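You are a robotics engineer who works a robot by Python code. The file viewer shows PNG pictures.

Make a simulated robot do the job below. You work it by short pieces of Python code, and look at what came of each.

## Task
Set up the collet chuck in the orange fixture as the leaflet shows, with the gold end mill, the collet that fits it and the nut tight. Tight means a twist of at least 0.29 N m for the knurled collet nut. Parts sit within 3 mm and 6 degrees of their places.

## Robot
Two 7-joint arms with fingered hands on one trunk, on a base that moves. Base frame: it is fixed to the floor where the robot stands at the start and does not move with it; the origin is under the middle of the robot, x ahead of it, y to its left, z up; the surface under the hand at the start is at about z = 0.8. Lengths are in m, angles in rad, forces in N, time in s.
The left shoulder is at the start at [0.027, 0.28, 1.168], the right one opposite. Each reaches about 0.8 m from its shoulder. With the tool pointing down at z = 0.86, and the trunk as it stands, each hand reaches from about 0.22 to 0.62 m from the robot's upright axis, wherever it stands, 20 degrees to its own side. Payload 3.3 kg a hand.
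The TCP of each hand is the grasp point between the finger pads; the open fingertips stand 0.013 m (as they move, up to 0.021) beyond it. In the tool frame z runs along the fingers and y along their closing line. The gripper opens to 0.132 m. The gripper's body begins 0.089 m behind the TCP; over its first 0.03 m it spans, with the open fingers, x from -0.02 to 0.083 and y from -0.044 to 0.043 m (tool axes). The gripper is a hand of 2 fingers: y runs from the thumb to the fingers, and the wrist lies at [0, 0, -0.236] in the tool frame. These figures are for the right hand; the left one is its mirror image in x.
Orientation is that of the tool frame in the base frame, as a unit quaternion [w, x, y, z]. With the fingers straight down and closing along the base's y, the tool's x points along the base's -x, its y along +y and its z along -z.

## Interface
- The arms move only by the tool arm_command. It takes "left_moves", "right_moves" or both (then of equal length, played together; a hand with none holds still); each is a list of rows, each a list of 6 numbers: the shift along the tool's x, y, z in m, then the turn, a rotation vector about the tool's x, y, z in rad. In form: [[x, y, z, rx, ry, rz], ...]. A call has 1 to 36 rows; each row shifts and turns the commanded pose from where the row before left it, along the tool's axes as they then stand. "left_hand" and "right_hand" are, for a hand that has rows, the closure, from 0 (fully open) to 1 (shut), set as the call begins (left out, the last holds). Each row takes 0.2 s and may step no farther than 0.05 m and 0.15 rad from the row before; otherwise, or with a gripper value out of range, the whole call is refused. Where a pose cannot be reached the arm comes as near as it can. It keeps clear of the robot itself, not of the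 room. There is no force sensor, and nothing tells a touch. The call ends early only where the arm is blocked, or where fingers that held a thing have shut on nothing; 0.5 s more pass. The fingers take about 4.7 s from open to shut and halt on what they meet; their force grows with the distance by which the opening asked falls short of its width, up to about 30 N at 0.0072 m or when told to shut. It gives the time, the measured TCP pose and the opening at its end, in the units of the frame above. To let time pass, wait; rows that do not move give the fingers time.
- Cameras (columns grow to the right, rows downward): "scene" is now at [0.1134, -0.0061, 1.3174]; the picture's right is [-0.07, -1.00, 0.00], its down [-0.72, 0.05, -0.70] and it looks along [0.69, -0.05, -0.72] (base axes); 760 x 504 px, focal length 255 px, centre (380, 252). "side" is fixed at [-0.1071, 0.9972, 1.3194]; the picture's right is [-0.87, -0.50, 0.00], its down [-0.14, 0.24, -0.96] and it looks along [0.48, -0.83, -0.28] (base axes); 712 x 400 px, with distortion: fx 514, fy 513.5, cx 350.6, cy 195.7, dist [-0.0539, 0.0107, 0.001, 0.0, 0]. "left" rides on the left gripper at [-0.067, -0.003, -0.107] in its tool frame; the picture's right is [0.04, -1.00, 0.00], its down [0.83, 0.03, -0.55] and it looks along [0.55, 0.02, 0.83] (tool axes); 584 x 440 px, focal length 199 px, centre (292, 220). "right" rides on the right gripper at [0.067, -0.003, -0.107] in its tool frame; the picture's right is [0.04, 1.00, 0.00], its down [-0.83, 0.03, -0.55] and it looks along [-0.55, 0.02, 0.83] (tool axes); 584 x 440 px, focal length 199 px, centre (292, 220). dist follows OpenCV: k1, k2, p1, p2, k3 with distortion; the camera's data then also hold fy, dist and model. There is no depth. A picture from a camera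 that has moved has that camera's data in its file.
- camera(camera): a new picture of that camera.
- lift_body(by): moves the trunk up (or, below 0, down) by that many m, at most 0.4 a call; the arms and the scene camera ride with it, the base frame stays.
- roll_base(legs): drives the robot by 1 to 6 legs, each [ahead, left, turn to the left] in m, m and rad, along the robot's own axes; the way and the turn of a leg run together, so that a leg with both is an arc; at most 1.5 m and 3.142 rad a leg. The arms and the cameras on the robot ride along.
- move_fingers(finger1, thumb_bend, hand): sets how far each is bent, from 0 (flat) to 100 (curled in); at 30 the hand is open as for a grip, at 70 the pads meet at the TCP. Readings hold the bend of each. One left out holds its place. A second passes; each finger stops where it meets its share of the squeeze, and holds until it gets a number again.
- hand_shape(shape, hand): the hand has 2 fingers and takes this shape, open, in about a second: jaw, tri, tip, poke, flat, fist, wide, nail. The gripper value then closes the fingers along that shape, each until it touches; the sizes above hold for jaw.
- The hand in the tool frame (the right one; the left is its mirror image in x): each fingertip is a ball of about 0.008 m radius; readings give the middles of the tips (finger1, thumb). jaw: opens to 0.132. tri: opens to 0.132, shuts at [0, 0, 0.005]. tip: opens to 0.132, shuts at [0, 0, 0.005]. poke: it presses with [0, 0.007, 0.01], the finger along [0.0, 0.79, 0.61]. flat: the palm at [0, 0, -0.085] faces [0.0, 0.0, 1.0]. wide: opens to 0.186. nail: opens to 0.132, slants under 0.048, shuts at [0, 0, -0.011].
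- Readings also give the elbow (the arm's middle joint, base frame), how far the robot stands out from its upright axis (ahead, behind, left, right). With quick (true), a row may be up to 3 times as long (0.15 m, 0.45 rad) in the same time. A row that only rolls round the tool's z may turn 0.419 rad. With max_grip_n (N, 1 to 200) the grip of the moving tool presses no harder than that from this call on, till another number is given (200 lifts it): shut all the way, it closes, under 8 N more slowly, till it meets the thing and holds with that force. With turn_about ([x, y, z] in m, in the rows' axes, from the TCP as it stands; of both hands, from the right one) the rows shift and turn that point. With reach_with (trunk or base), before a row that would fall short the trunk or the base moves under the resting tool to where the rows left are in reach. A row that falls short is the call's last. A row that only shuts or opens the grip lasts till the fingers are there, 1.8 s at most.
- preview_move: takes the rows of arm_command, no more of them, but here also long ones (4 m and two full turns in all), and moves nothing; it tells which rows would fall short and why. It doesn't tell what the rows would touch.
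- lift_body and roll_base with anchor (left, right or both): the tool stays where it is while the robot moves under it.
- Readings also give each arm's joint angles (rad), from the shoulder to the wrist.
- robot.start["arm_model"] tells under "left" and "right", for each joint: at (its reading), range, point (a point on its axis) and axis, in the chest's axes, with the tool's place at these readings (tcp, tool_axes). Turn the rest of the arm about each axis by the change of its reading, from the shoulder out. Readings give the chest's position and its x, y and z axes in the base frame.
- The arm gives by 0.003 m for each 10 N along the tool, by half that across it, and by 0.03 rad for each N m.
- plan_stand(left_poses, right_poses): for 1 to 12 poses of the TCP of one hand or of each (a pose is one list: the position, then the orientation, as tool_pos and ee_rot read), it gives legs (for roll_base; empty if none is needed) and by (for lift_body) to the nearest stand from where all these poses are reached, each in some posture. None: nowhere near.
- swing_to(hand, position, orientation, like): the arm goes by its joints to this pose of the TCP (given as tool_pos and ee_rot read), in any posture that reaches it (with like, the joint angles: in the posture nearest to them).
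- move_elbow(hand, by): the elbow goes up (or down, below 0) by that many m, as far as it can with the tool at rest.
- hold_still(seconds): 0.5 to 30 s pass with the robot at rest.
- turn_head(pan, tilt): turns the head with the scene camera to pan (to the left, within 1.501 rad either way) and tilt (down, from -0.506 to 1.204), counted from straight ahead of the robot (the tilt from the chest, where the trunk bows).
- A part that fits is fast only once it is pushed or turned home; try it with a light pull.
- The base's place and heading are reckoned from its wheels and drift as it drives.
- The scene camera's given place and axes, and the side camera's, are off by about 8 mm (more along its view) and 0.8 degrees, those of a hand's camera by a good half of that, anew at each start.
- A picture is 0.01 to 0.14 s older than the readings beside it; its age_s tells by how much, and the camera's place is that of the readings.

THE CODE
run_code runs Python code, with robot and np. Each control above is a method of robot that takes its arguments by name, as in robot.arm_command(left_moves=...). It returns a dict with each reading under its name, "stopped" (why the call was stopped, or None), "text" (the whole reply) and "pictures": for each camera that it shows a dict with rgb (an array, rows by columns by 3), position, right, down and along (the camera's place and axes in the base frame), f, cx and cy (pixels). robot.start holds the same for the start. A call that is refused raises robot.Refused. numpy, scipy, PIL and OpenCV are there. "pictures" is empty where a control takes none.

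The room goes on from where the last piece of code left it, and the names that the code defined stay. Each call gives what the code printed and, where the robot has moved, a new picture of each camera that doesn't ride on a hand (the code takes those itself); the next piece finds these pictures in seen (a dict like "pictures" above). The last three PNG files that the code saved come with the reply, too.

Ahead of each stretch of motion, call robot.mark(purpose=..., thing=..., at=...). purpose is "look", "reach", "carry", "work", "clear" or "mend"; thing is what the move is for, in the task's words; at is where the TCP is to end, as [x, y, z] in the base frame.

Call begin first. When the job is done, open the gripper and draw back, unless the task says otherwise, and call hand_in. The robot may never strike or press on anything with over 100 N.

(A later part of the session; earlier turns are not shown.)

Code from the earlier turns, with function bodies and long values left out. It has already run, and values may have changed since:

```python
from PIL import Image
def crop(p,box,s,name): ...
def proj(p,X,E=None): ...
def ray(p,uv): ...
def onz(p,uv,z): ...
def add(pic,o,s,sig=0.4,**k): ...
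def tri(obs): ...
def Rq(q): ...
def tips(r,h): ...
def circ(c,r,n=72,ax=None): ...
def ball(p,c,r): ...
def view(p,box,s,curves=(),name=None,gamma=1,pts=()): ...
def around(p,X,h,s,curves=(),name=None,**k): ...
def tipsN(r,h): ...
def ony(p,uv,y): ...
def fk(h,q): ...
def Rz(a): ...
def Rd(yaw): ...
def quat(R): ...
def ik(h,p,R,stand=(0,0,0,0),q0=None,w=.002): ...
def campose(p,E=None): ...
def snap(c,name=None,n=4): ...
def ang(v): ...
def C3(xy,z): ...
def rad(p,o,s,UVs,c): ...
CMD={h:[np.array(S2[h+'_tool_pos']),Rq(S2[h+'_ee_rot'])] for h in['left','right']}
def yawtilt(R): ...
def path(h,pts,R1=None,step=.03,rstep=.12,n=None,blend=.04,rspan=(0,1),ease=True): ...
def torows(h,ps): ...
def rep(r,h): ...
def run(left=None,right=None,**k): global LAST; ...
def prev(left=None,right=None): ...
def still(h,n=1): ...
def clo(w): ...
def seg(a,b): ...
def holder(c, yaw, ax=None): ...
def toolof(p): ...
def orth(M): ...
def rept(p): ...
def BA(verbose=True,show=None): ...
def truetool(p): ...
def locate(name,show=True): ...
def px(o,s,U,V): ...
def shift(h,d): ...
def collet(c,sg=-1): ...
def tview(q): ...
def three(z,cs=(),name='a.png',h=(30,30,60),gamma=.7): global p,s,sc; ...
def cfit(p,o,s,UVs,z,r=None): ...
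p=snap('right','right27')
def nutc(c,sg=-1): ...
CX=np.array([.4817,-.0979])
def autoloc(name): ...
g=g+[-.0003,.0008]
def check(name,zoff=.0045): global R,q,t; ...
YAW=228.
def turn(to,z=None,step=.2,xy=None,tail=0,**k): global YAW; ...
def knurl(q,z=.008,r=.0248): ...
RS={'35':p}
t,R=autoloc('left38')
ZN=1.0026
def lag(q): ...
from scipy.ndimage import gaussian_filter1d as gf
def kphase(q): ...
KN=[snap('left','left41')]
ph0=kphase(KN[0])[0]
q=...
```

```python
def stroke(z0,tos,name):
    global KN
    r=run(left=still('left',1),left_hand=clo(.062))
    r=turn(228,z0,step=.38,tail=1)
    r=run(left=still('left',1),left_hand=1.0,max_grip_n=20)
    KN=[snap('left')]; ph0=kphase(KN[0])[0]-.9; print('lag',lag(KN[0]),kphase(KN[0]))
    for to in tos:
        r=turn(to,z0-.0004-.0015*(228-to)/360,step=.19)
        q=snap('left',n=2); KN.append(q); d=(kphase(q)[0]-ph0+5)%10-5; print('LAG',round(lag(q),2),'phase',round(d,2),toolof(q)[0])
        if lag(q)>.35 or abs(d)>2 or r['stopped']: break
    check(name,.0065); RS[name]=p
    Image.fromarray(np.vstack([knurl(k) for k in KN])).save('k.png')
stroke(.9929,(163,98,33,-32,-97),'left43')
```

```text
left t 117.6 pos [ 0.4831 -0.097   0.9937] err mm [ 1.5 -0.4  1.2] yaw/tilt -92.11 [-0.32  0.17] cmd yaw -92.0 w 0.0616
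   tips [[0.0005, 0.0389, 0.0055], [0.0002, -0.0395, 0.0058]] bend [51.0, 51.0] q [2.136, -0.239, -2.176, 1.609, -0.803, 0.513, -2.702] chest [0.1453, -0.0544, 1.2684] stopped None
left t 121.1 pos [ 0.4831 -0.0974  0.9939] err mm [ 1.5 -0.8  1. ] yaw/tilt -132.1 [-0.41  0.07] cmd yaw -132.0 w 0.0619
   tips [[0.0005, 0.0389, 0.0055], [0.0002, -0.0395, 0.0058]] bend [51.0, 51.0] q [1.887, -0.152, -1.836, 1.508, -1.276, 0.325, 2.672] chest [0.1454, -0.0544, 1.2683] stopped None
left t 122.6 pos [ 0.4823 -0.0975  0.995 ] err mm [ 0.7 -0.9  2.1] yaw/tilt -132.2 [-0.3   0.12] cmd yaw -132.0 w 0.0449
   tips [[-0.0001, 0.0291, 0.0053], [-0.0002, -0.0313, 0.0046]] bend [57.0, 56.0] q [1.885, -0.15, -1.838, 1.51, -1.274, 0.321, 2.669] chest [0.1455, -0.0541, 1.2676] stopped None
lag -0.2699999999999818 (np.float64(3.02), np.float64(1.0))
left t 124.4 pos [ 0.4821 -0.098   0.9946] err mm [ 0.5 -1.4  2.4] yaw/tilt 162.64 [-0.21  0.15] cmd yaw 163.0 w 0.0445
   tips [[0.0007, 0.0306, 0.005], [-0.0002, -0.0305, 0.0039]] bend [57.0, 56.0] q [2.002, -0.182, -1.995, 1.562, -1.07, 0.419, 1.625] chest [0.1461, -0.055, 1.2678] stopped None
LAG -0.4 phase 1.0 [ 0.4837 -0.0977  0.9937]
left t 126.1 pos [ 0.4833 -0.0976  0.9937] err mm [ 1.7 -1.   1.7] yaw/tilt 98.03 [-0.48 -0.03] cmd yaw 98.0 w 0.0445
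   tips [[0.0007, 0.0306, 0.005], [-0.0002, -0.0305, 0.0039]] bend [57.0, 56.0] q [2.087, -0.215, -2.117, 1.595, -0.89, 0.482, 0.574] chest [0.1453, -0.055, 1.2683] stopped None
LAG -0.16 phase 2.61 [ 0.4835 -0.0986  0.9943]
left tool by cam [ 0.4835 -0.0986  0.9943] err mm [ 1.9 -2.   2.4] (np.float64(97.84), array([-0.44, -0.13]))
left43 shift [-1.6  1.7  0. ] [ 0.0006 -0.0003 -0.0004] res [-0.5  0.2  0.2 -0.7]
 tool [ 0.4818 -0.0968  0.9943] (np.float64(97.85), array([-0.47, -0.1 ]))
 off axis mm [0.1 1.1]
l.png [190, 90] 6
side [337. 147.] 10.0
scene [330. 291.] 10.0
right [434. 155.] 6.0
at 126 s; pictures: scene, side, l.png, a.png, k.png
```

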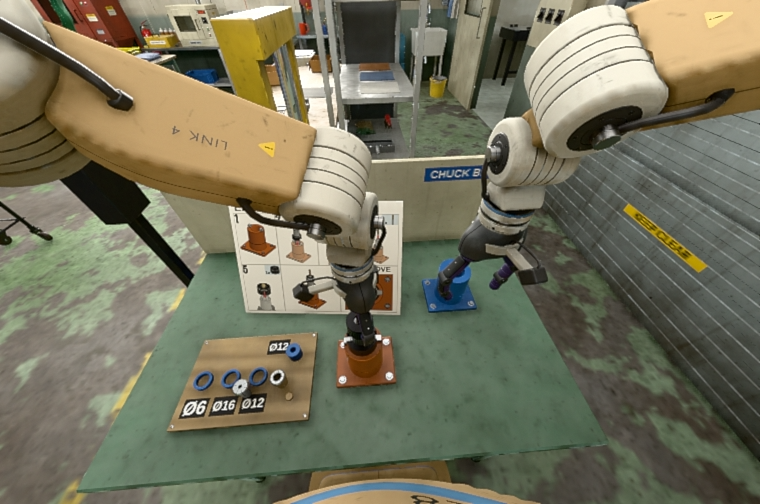

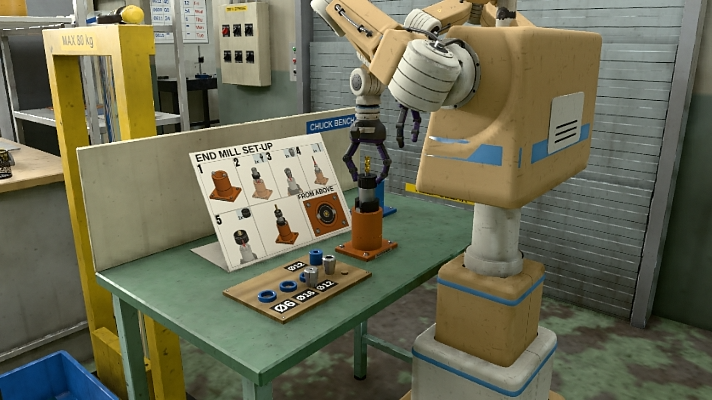

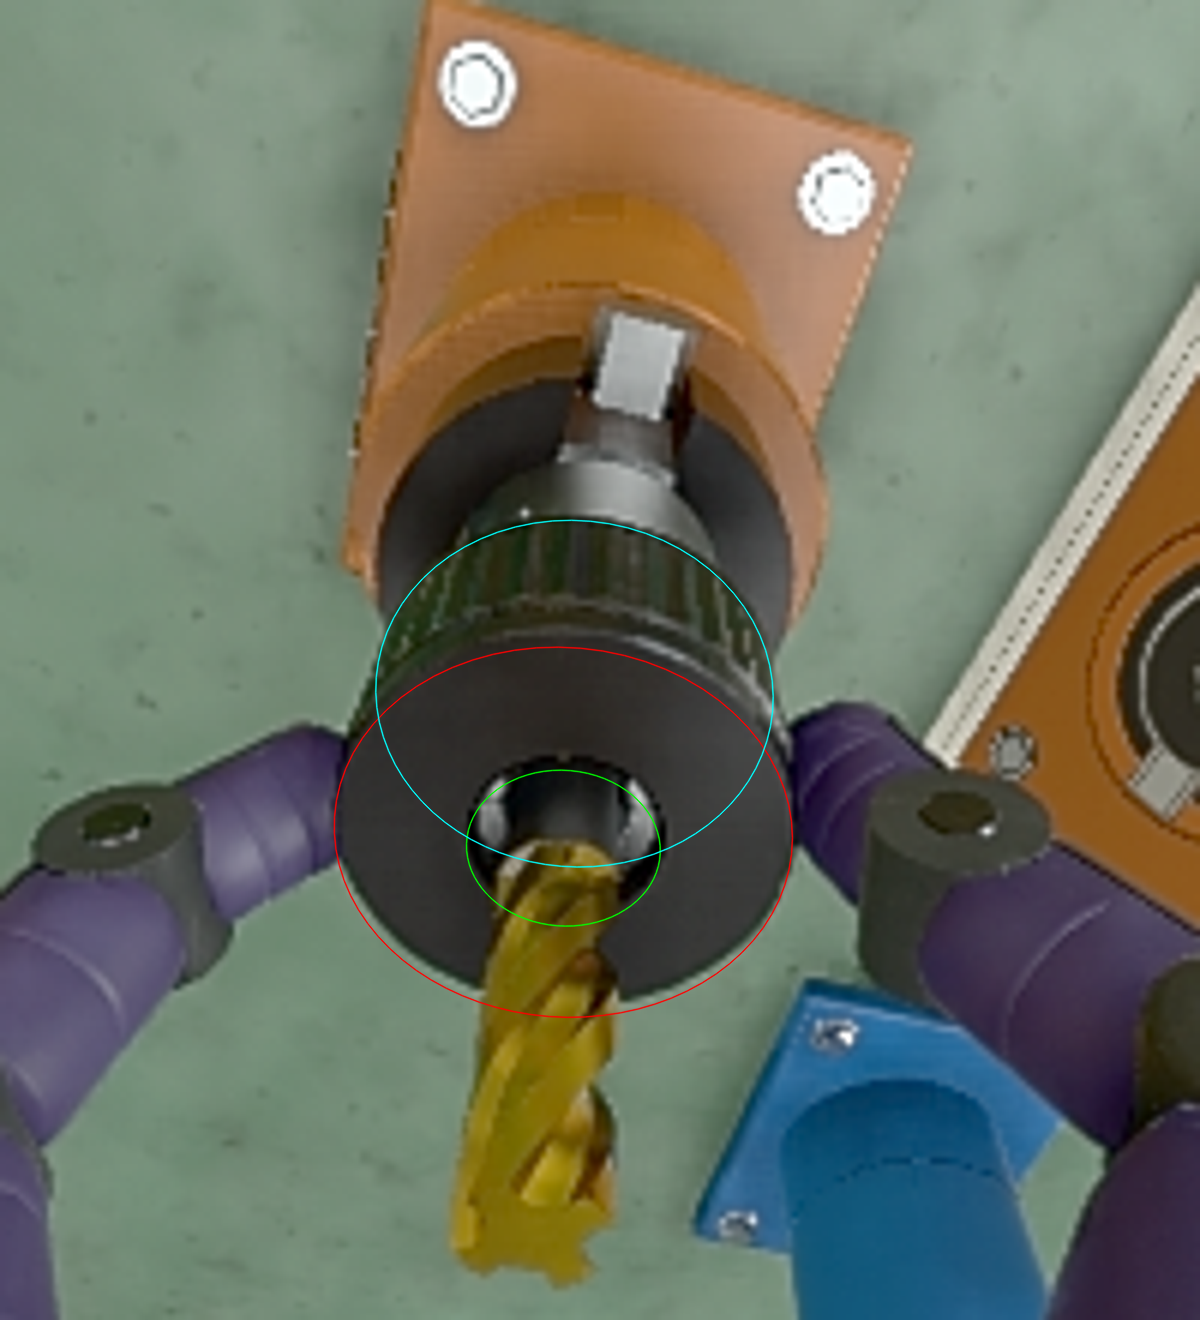

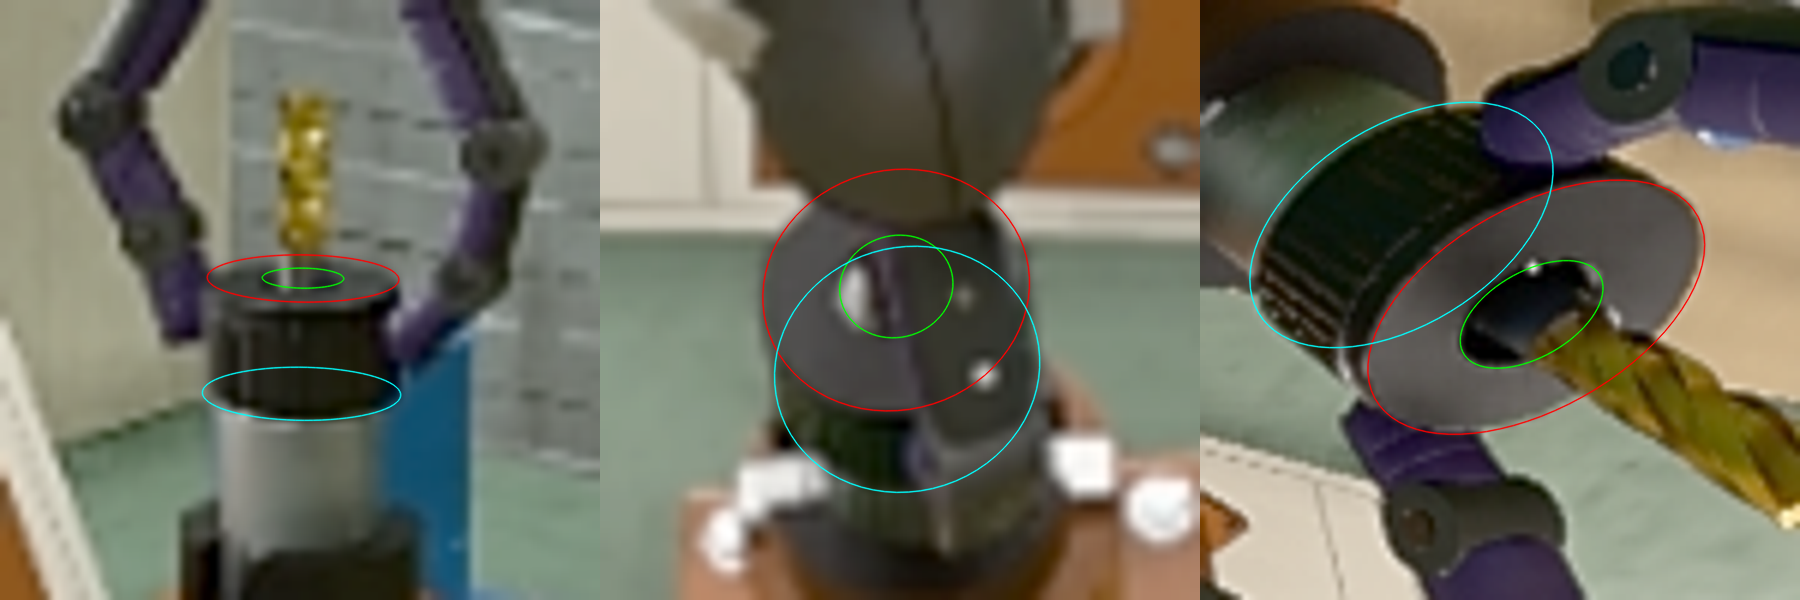

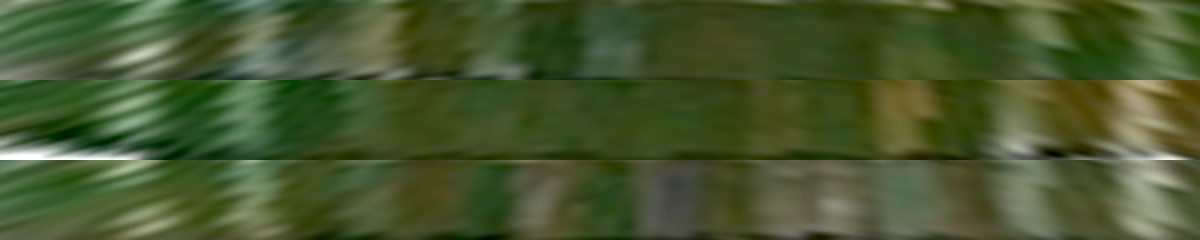

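```python
def more(z0,tos,name,step=.19):
    for to in tos:
        r=turn(to,z0-.0004-.0015*(228-to)/360,step=step)
        q=snap('left',n=2); KN.append(q); print('LAG',round(lag(q),2),'phase',kphase(q),toolof(q)[0])
        if lag(q)>.25 or r['stopped']: break
    check(name,.0055); RS[name]=p
    Image.fromarray(np.vstack([knurl(k) for k in KN[-8:]])).save('k.png')
more(.9929,(33,-32,-97),'left44')
```

```text
left t 127.8 pos [ 0.4806 -0.0986  0.9929] err mm [-1.  -2.   1.2] yaw/tilt 32.77 [-0.17  0.19] cmd yaw 33.0 w 0.0447
   tips [[0.0007, 0.0306, 0.005], [-0.0002, -0.0305, 0.0039]] bend [57.0, 56.0] q [2.121, -0.232, -2.155, 1.606, -0.834, 0.499, -0.531] chest [0.1442, -0.0552, 1.2683] stopped None
LAG -0.23 phase (np.float64(4.58), np.float64(3.0)) [ 0.4813 -0.098   0.9942]
left t 129.7 pos [ 0.4809 -0.0971  0.9936] err mm [-0.7 -0.5  2.2] yaw/tilt -32.41 [-0.3   0.21] cmd yaw -32.0 w 0.0447
   tips [[0.0007, 0.0306, 0.005], [-0.0002, -0.0305, 0.0039]] bend [57.0, 56.0] q [2.107, -0.23, -2.143, 1.599, -0.857, 0.496, -1.679] chest [0.1444, -0.0543, 1.268] stopped None
LAG -0.3 phase (np.float64(2.37), np.float64(4.4)) [ 0.4821 -0.0949  0.9934]
left t 131.5 pos [ 0.4814 -0.0963  0.9932] err mm [-0.2  0.3  2.1] yaw/tilt -97.06 [-0.15  0.17] cmd yaw -97.0 w 0.0444
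   tips [[-0.0004, 0.0288, 0.0053], [-0.0002, -0.0305, 0.0039]] bend [57.0, 56.0] q [2.129, -0.239, -2.173, 1.609, -0.81, 0.506, -2.786] chest [0.1447, -0.0542, 1.2681] stopped None
LAG -0.07 phase (np.float64(2.08), np.float64(3.9)) [ 0.4832 -0.0958  0.9937]
left tool by cam [ 0.4832 -0.0958  0.9937] err mm [1.6 0.8 2.5] (np.float64(-97.07), array([-0.24,  0.19]))
left44 shift [-0.9 -1.3 -0. ] [ 0.0005  0.0003 -0.    ] res [ 0.  -0.5  0.1  0.2]
 tool [ 0.4823 -0.0971  0.9936] (np.float64(-97.06), array([-0.25,  0.17]))
 off axis mm [0.6 0.8]
l.png [190, 90] 6
side [337. 147.] 10.0
scene [330. 291.] 10.0
right [434. 155.] 6.0
at 132 s; pictures: scene, side, l.png, a.png, k.png
```

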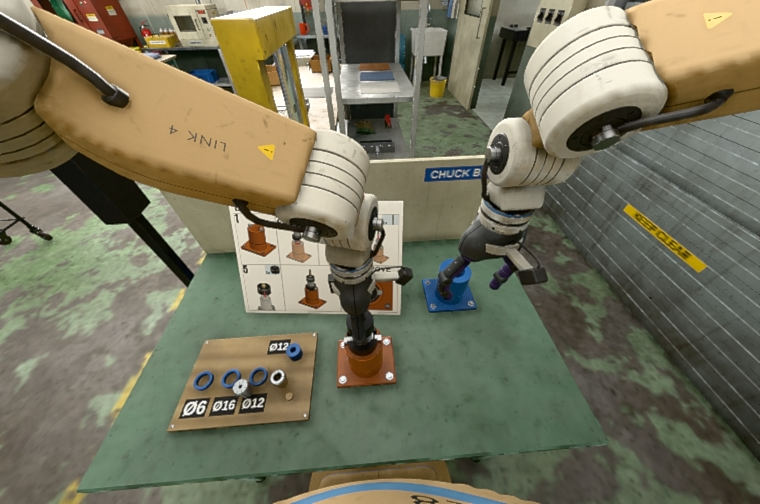

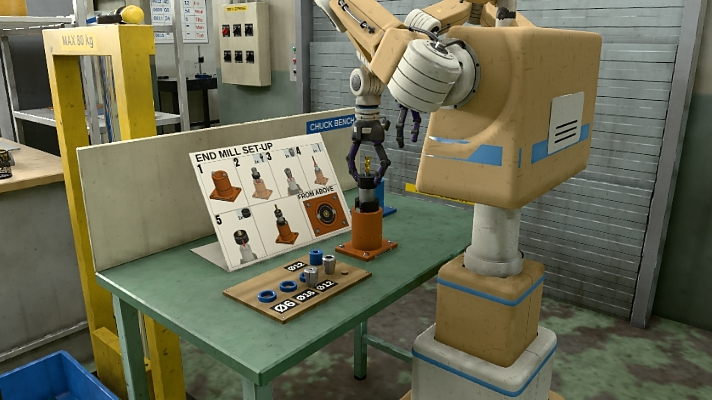

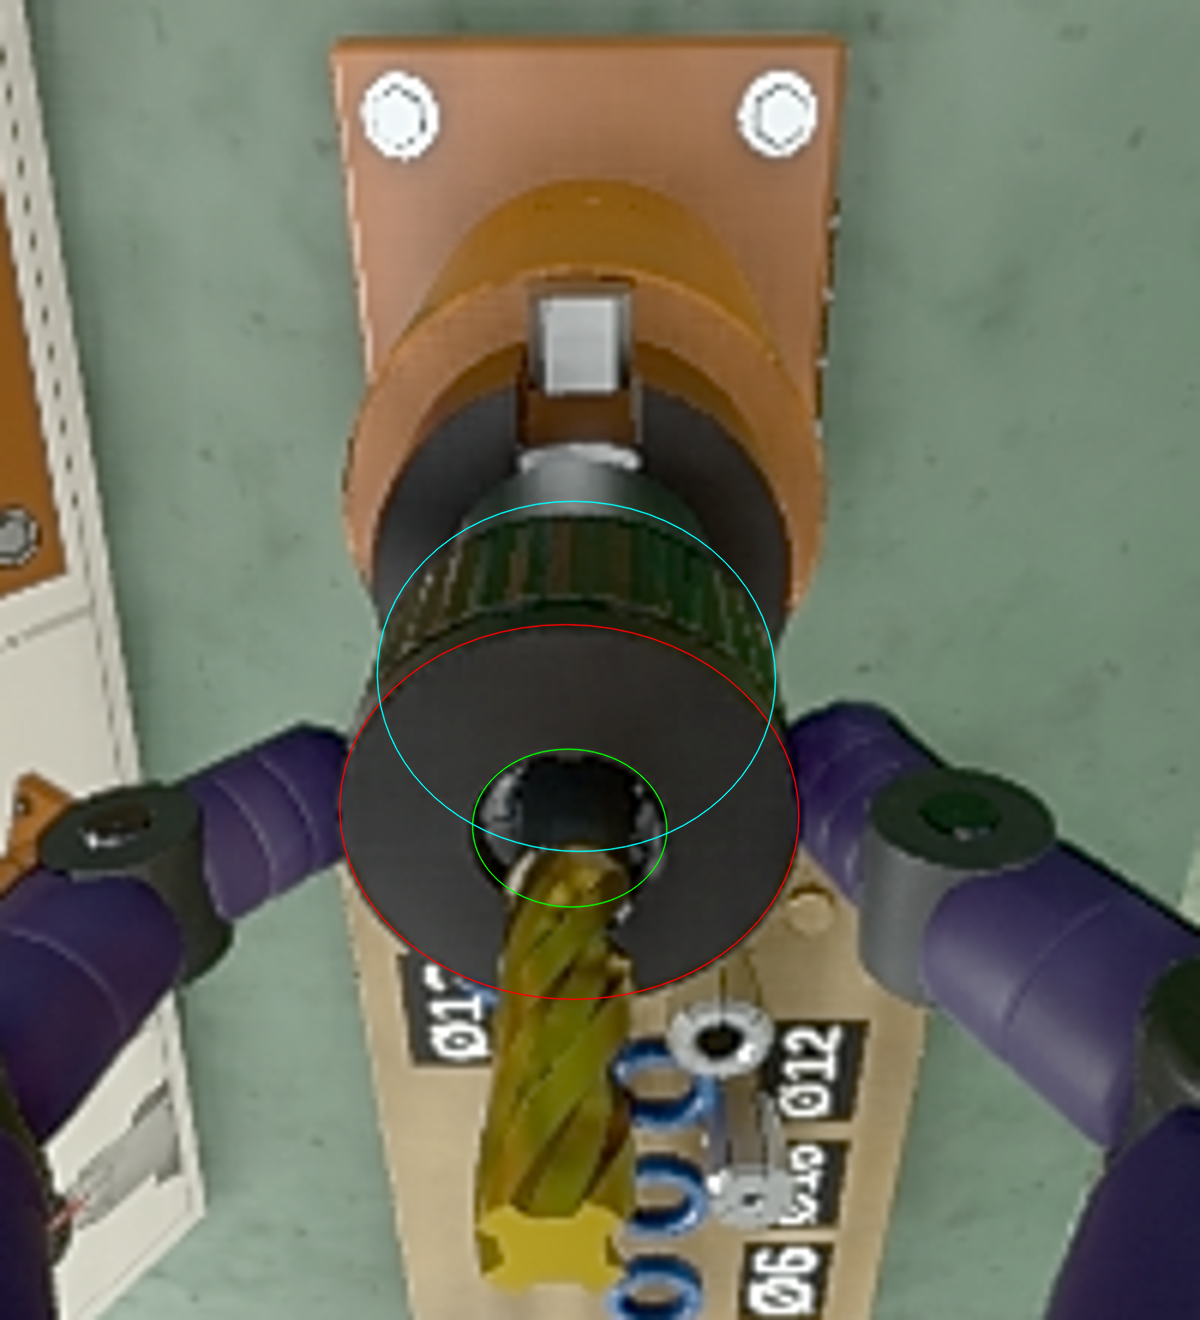

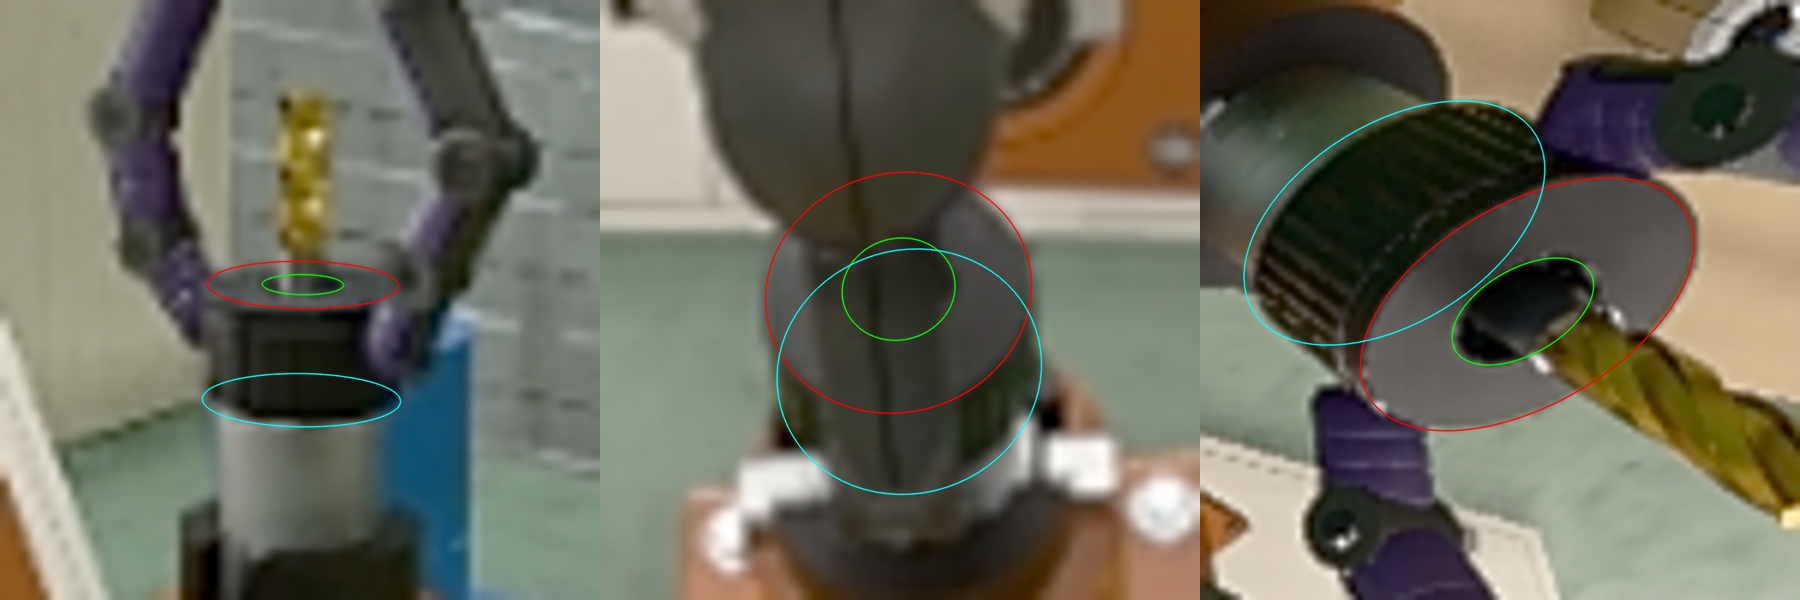

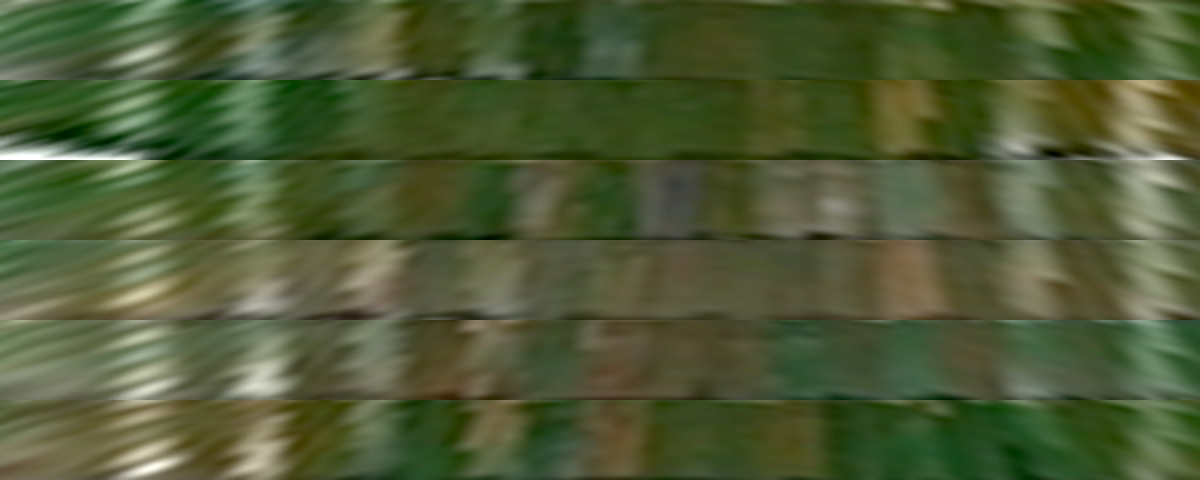

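```python
def regrip(z0,to=228):
    global KN
    r=run(left=still('left',1),left_hand=clo(.062))
    r=turn(to,z0,step=.38,tail=1)
    r=run(left=still('left',1),left_hand=1.0,max_grip_n=20)
    KN=[snap('left')]; print('lag',lag(KN[0]),kphase(KN[0]))
regrip(.9912)
more(.9912,(163,98,33,-32,-97),'left45')
```

```text
left t 132.5 pos [ 0.4817 -0.0968  0.993 ] err mm [ 0.1 -0.2  1.9] yaw/tilt -97.06 [-0.15  0.17] cmd yaw -97.0 w 0.0622
   tips [[-0.0003, 0.0395, 0.005], [0.0005, -0.0402, 0.005]] bend [51.0, 51.0] q [2.131, -0.239, -2.173, 1.611, -0.81, 0.506, -2.784] chest [0.1448, -0.0542, 1.2681] stopped None
left t 136.1 pos [ 0.4829 -0.0976  0.9944] err mm [ 1.3 -1.   3.2] yaw/tilt -131.95 [-0.09  0.21] cmd yaw -132.0 w 0.0621
   tips [[-0.0003, 0.0395, 0.005], [0.0005, -0.0402, 0.005]] bend [51.0, 51.0] q [1.895, -0.157, -1.848, 1.511, -1.262, 0.332, 2.686] chest [0.1451, -0.0549, 1.2676] stopped None
left t 137.5 pos [ 0.4827 -0.0974  0.9948] err mm [ 1.1 -0.8  3.6] yaw/tilt -132.1 [-0.14  0.31] cmd yaw -132.0 w 0.0448
   tips [[0.0004, 0.0299, 0.0062], [0.0001, -0.0299, 0.004]] bend [57.0, 56.0] q [1.895, -0.157, -1.85, 1.513, -1.26, 0.328, 2.681] chest [0.1449, -0.0548, 1.2676] stopped None
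lag -0.18000000000000682 (np.float64(-2.62), np.float64(5.9))
left t 139.3 pos [ 0.4827 -0.0976  0.9945] err mm [ 1.1 -1.   4. ] yaw/tilt 162.86 [-0.32  0.16] cmd yaw 163.0 w 0.0443
   tips [[0.0004, 0.0299, 0.0062], [0.0001, -0.0299, 0.004]] bend [57.0, 56.0] q [2.016, -0.19, -2.018, 1.56, -1.04, 0.435, 1.639] chest [0.1455, -0.0541, 1.2689] stopped None
LAG -0.27 phase (np.float64(-2.44), np.float64(5.3)) [ 0.483  -0.0967  0.993 ]
left t 141.0 pos [ 0.4826 -0.0976  0.9943] err mm [ 1. -1.  4.] yaw/tilt 97.7 [-0.33  0.14] cmd yaw 98.0 w 0.044
   tips [[0.0004, 0.0299, 0.0062], [0.0001, -0.0299, 0.004]] bend [57.0, 56.0] q [2.117, -0.232, -2.154, 1.604, -0.838, 0.499, 0.602] chest [0.1459, -0.0544, 1.2691] stopped None
LAG -0.21 phase (np.float64(-3.12), np.float64(5.3)) [ 0.4814 -0.0983  0.993 ]
left t 142.8 pos [ 0.4822 -0.099   0.9928] err mm [ 0.6 -2.4  2.8] yaw/tilt 32.88 [-0.32  0.26] cmd yaw 33.0 w 0.0438
   tips [[0.0004, 0.0299, 0.0062], [0.0001, -0.0299, 0.004]] bend [57.0, 57.0] q [2.105, -0.232, -2.14, 1.595, -0.862, 0.494, -0.539] chest [0.1454, -0.0541, 1.2691] stopped None
LAG 0.03 phase (np.float64(-4.31), np.float64(3.4)) [ 0.4823 -0.098   0.9926]
left t 144.6 pos [ 0.48   -0.0946  0.9936] err mm [-1.6  2.   3.9] yaw/tilt -31.58 [-0.35  0.46] cmd yaw -32.0 w 0.0439
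   tips [[-0.0004, 0.0293, 0.0057], [0.0001, -0.0299, 0.004]] bend [58.0, 56.0] q [2.089, -0.223, -2.121, 1.593, -0.895, 0.487, -1.682] chest [0.1435, -0.0534, 1.2689] stopped None
LAG 0.45 phase (np.float64(-4.5), np.float64(7.3)) [ 0.4797 -0.0961  0.9938]
left tool by cam [ 0.4797 -0.0961  0.9938] err mm [-1.9  0.5  4.1] (np.float64(-31.55), array([-0.44,  0.46]))
left45 shift [ 0.6  0.6 -0.1] [ 0.0001 -0.0002 -0.0002] res [ 0.3 -0.2 -0.7  0.2  0.2 -0.2]
 tool [ 0.4804 -0.0955  0.9937] (np.float64(-31.55), array([-0.43,  0.47]))
 off axis mm [-1.3  2.4]
l.png [190, 90] 6
side [337. 147.] 10.0
scene [331. 290.] 10.0
right [433. 155.] 6.0
at 145 s; pictures: scene, side, l.png, a.png, k.png
```

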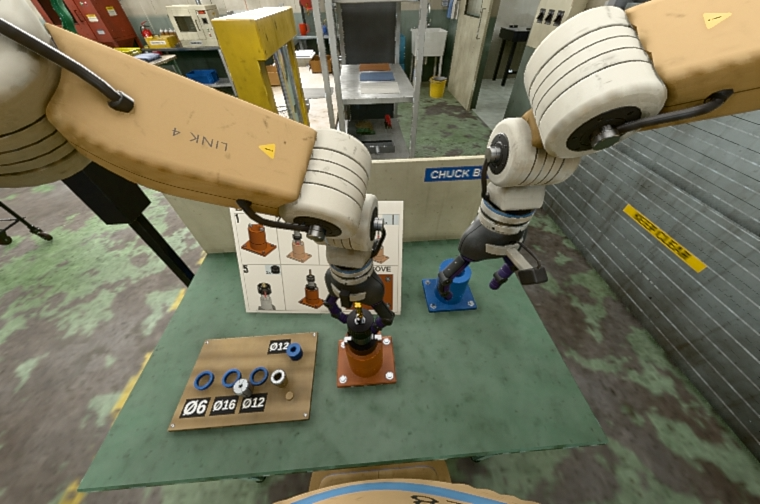

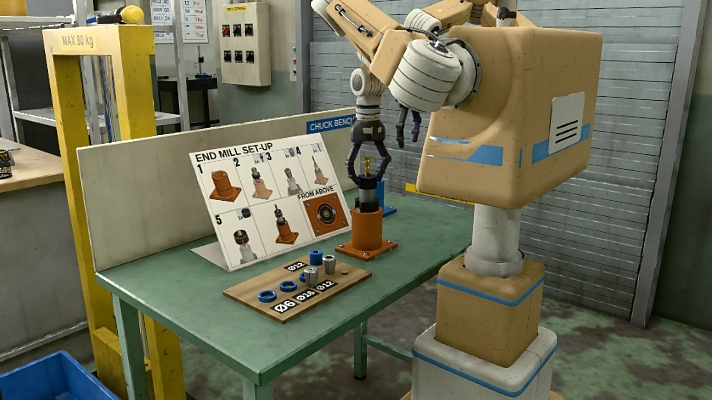

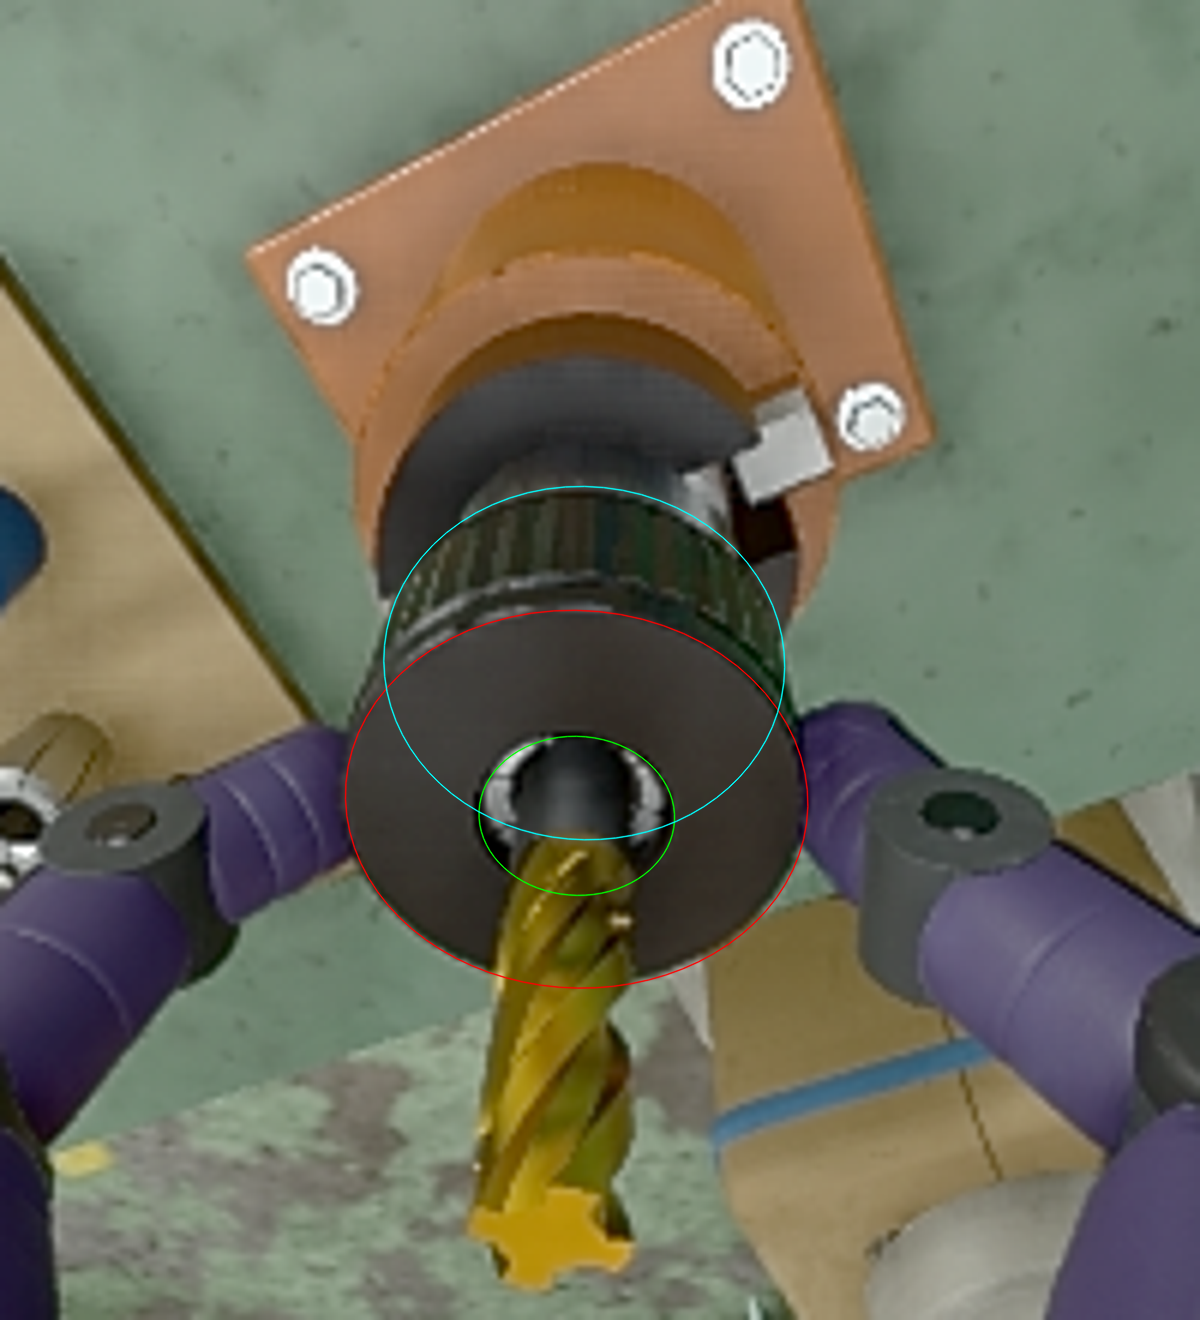

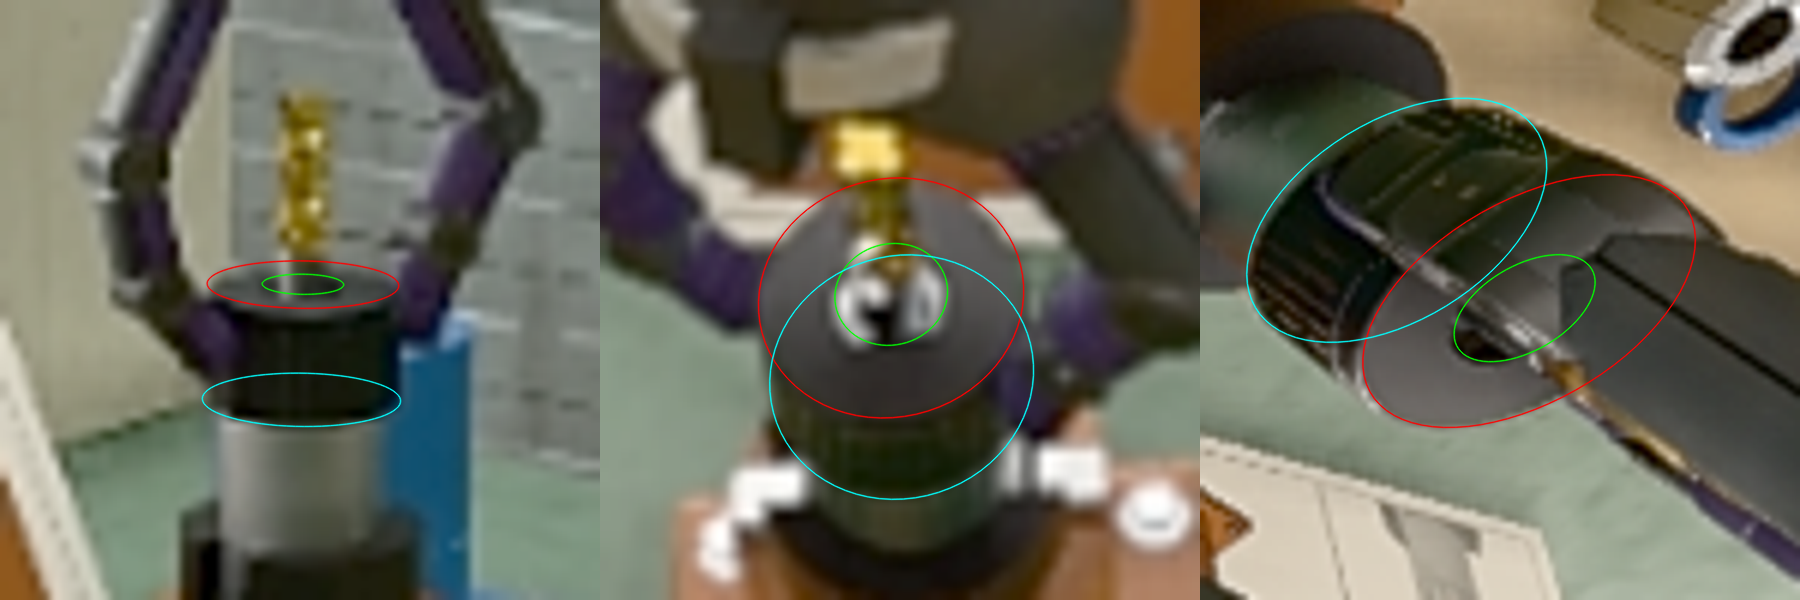

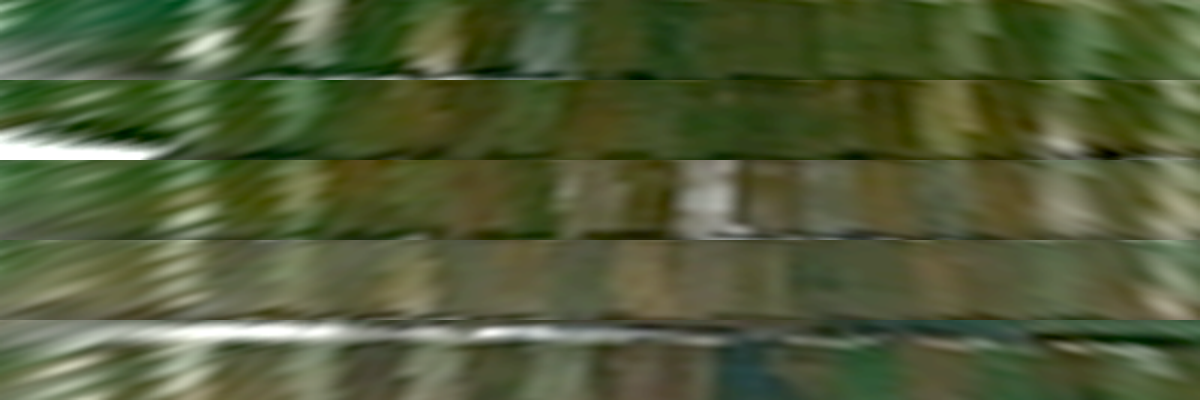

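```python
robot.mark(purpose='work',thing='knurled collet nut, tightened',at=list(C3(CX,.993)))
KN=[KN[-1]]; PR=[p]
for to in(-39,-46):
    r=turn(to,.9905,step=.04,left_hand=1.0,max_grip_n=30)
    q=snap('left'); KN.append(q); PR.append(snap('right')); print('LAG',round(lag(q),2),'phase',kphase(q),toolof(q)[0])
    if r['stopped']: break
check('left46',.0055)
Image.fromarray(np.vstack([knurl(k) for k in KN])).save('k.png')
```

```text
left t 146.1 pos [ 0.4787 -0.0952  0.9931] err mm [-2.9  1.4  2.6] yaw/tilt -38.07 [-0.65  0.59] cmd yaw -39.0 w 0.0432
   tips [[0.0007, 0.0282, 0.0037], [-0.0002, -0.0294, 0.004]] bend [58.0, 56.0] q [2.1, -0.225, -2.135, 1.602, -0.871, 0.496, -1.784] chest [0.1431, -0.053, 1.2688] stopped None
LAG 0.87 phase (np.float64(-4.57), np.float64(2.1)) [ 0.4799 -0.0923  0.9936]
left t 147.3 pos [ 0.4809 -0.0963  0.9928] err mm [-0.7  0.3  2.3] yaw/tilt -45.28 [-0.44  0.43] cmd yaw -46.0 w 0.0436
   tips [[0.0007, 0.0282, 0.0037], [-0.0002, -0.0294, 0.004]] bend [58.0, 56.0] q [2.087, -0.22, -2.108, 1.593, -0.908, 0.483, -1.927] chest [0.1453, -0.0535, 1.2667] stopped None
LAG 0.63 phase (np.float64(1.51), np.float64(4.9)) [ 0.4822 -0.0951  0.9939]
left tool by cam [ 0.4822 -0.0951  0.9939] err mm [0.6 1.5 3.4] (np.float64(-45.37), array([-0.38,  0.46]))
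left46 shift [-0.6 -1.   0. ] [ 0.0001  0.0006 -0.0002] res [ 0.7 -0.6 -0.4  0.2  0.1  0.3]
 tool [ 0.4815 -0.0961  0.9939] (np.float64(-45.34), array([-0.39,  0.44]))
 off axis mm [-0.2  1.8]
l.png [190, 90] 6
side [337. 147.] 10.0
scene [330. 291.] 10.0
right [434. 154.] 6.0
at 147 s; pictures: scene, side, l.png, a.png, k.png
```

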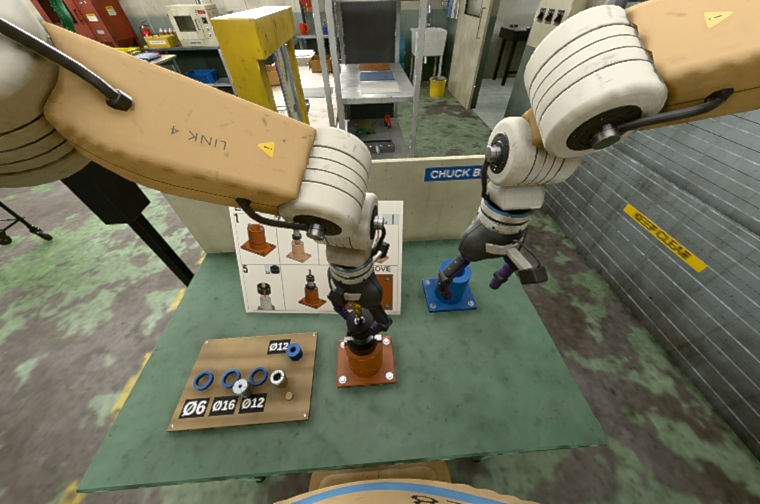

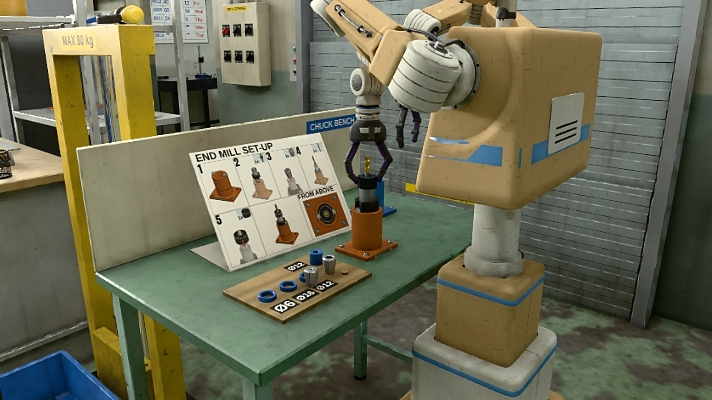

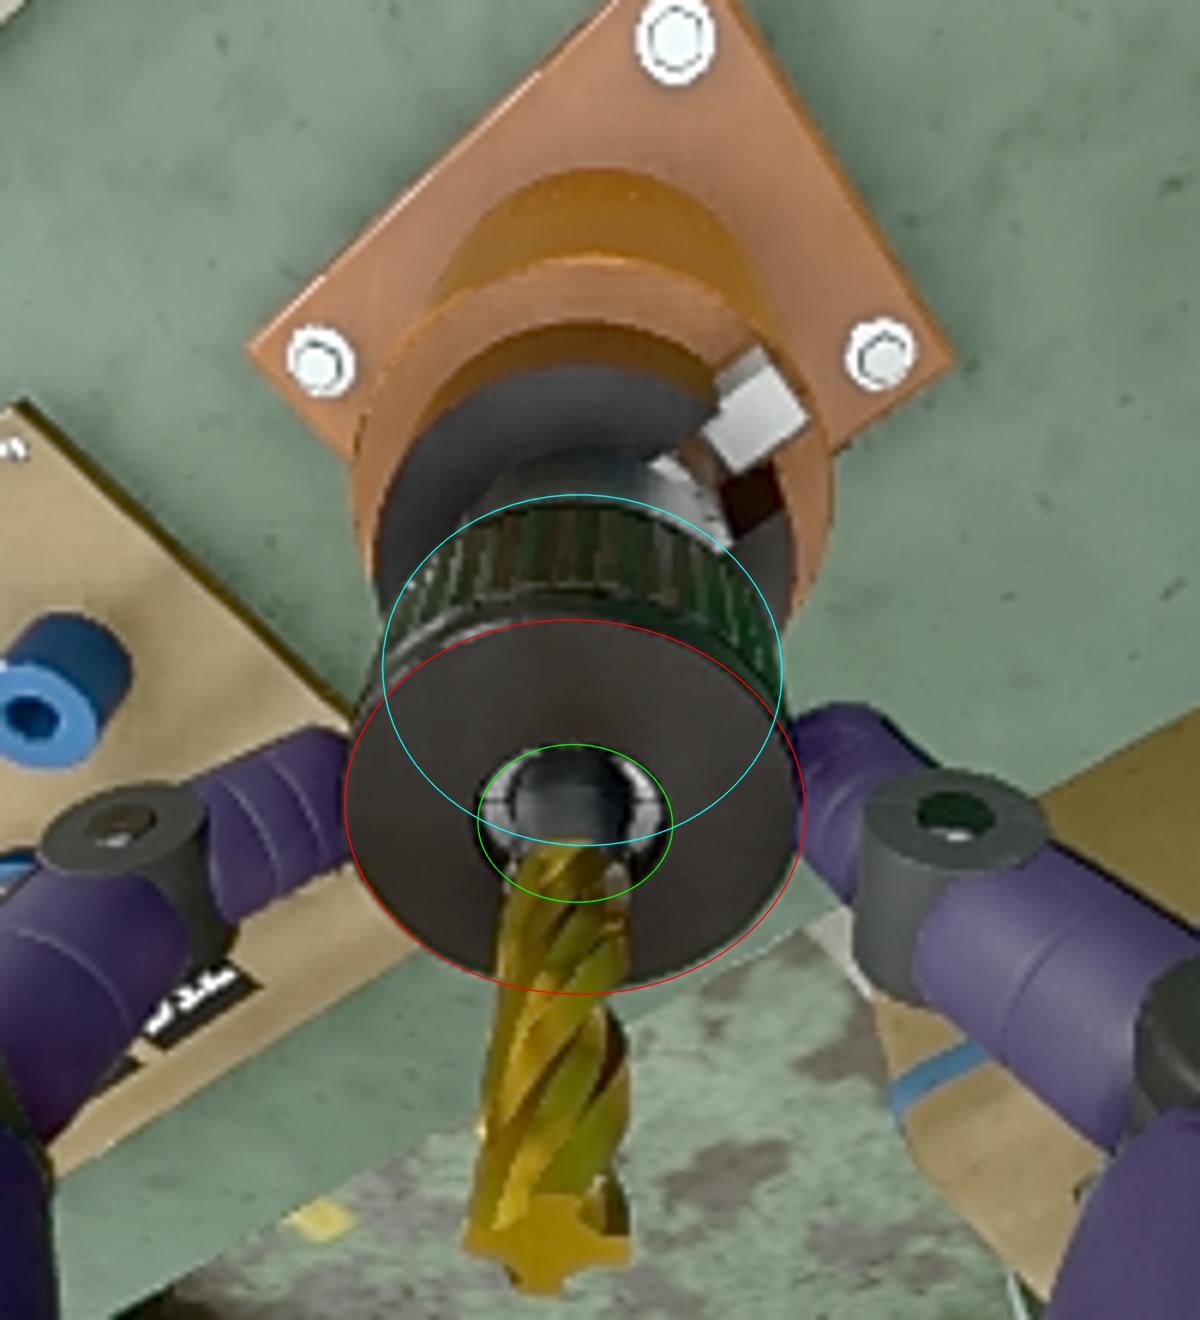

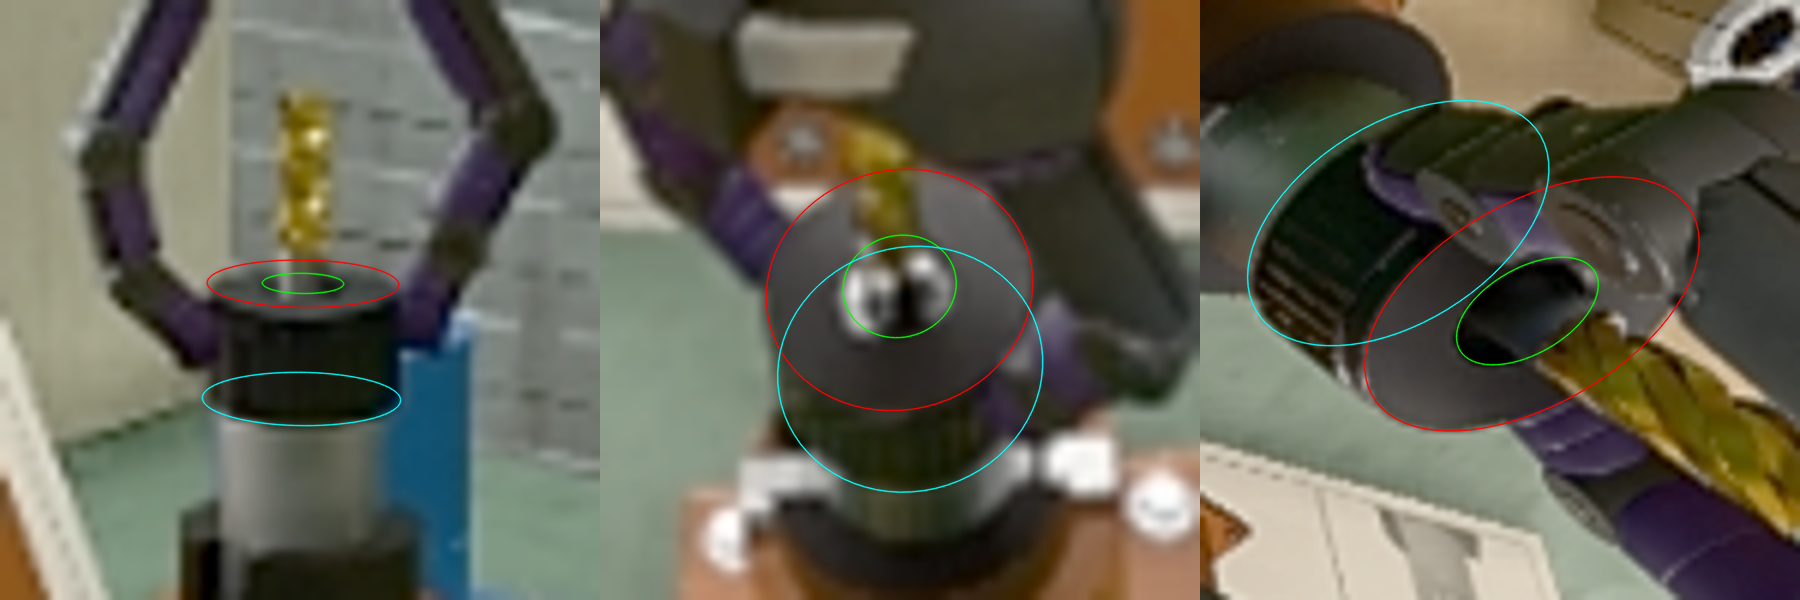

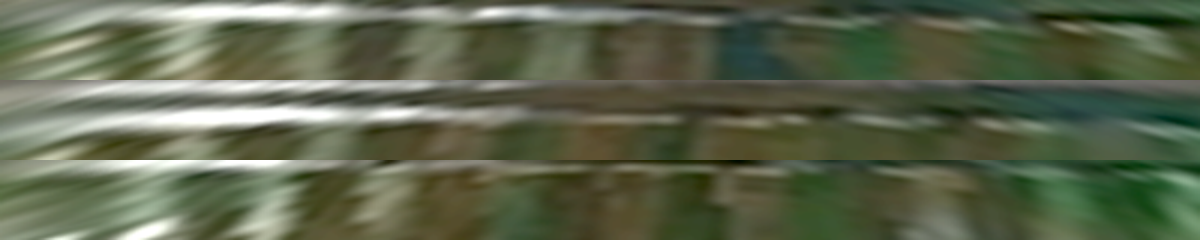

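```python
robot.mark(purpose='clear',thing='knurled collet nut',at=[.47,.12,1.11])
r=run(left=still('left',1),left_hand=clo(.07))
q=snap('left','left47'); print('lag after release',lag(q)); rept(q); t,R=autoloc('left47')
view(q,(190,90,390,310),6,name='l.png',gamma=.7)
ps=path('left',[C3(CMD['left'][0],1.115),[.47,.12,1.11]],Rd(-10),blend=.03,rspan=(.3,1))
prev(left=ps)
r=run(left=ps,left_hand=0.0)
p=snap('right','right48'); s=snap('side'); sc=snap('scene')
view(p,(370,85,584,260),7,name='r.png',gamma=.7)
Image.fromarray(np.hstack([around(s,C3(CX,.95),50,9,gamma=.7),around(sc,C3(CX,.95),50,9,gamma=.7)])).save('a.png')
```

```text
left t 148.5 pos [ 0.4825 -0.0976  0.9943] err mm [ 0.9 -1.   3.8] yaw/tilt -46.16 [-0.27  0.24] cmd yaw -46.0 w 0.0689
   tips [[-0.0003, 0.0434, 0.0051], [0.0, -0.0441, 0.0039]] bend [49.0, 48.0] q [2.089, -0.22, -2.112, 1.592, -0.902, 0.483, -1.939] chest [0.1452, -0.0538, 1.2669] stopped None
lag after release -0.1599999999999966
left tool by cam [ 0.4825 -0.0968  0.9939] err mm [ 0.9 -0.2  3.4] (np.float64(-46.16), array([-0.2 ,  0.17]))
left47 shift [-0.1 -0.6  0. ] [ 0.0001  0.0003 -0.0002] res [ 0.4 -0.3 -0.3 -0.1  0.1  0.3]
 tool [ 0.4823 -0.0974  0.9939] (np.float64(-46.14), array([-0.21,  0.16]))
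 off axis mm [0.6 0.5]
l.png [190, 90] 6
every row is in reach
left fingertips at the last pose, as now bent (base frame): [[0.479, 0.162, 1.109], [0.463, 0.076, 1.11]]
left t 151.6 pos [0.4739 0.1227 1.1127] err mm [3.9 2.7 2.7] yaw/tilt -9.98 [-0.47 -0.07] cmd yaw -10.0 w 0.1312
   tips [[-0.0006, 0.0743, 0.0051], [0.0007, -0.0742, 0.0048]] bend [30.0, 31.0] q [2.45, 0.567, -2.021, 2.227, -1.166, 0.602, -1.531] chest [0.1442, -0.0522, 1.2676] stopped None
r.png [370, 85] 7
side [317. 144.] 9
scene [312. 282.] 9
at 152 s; pictures: scene, side, l.png, r.png, a.png
```

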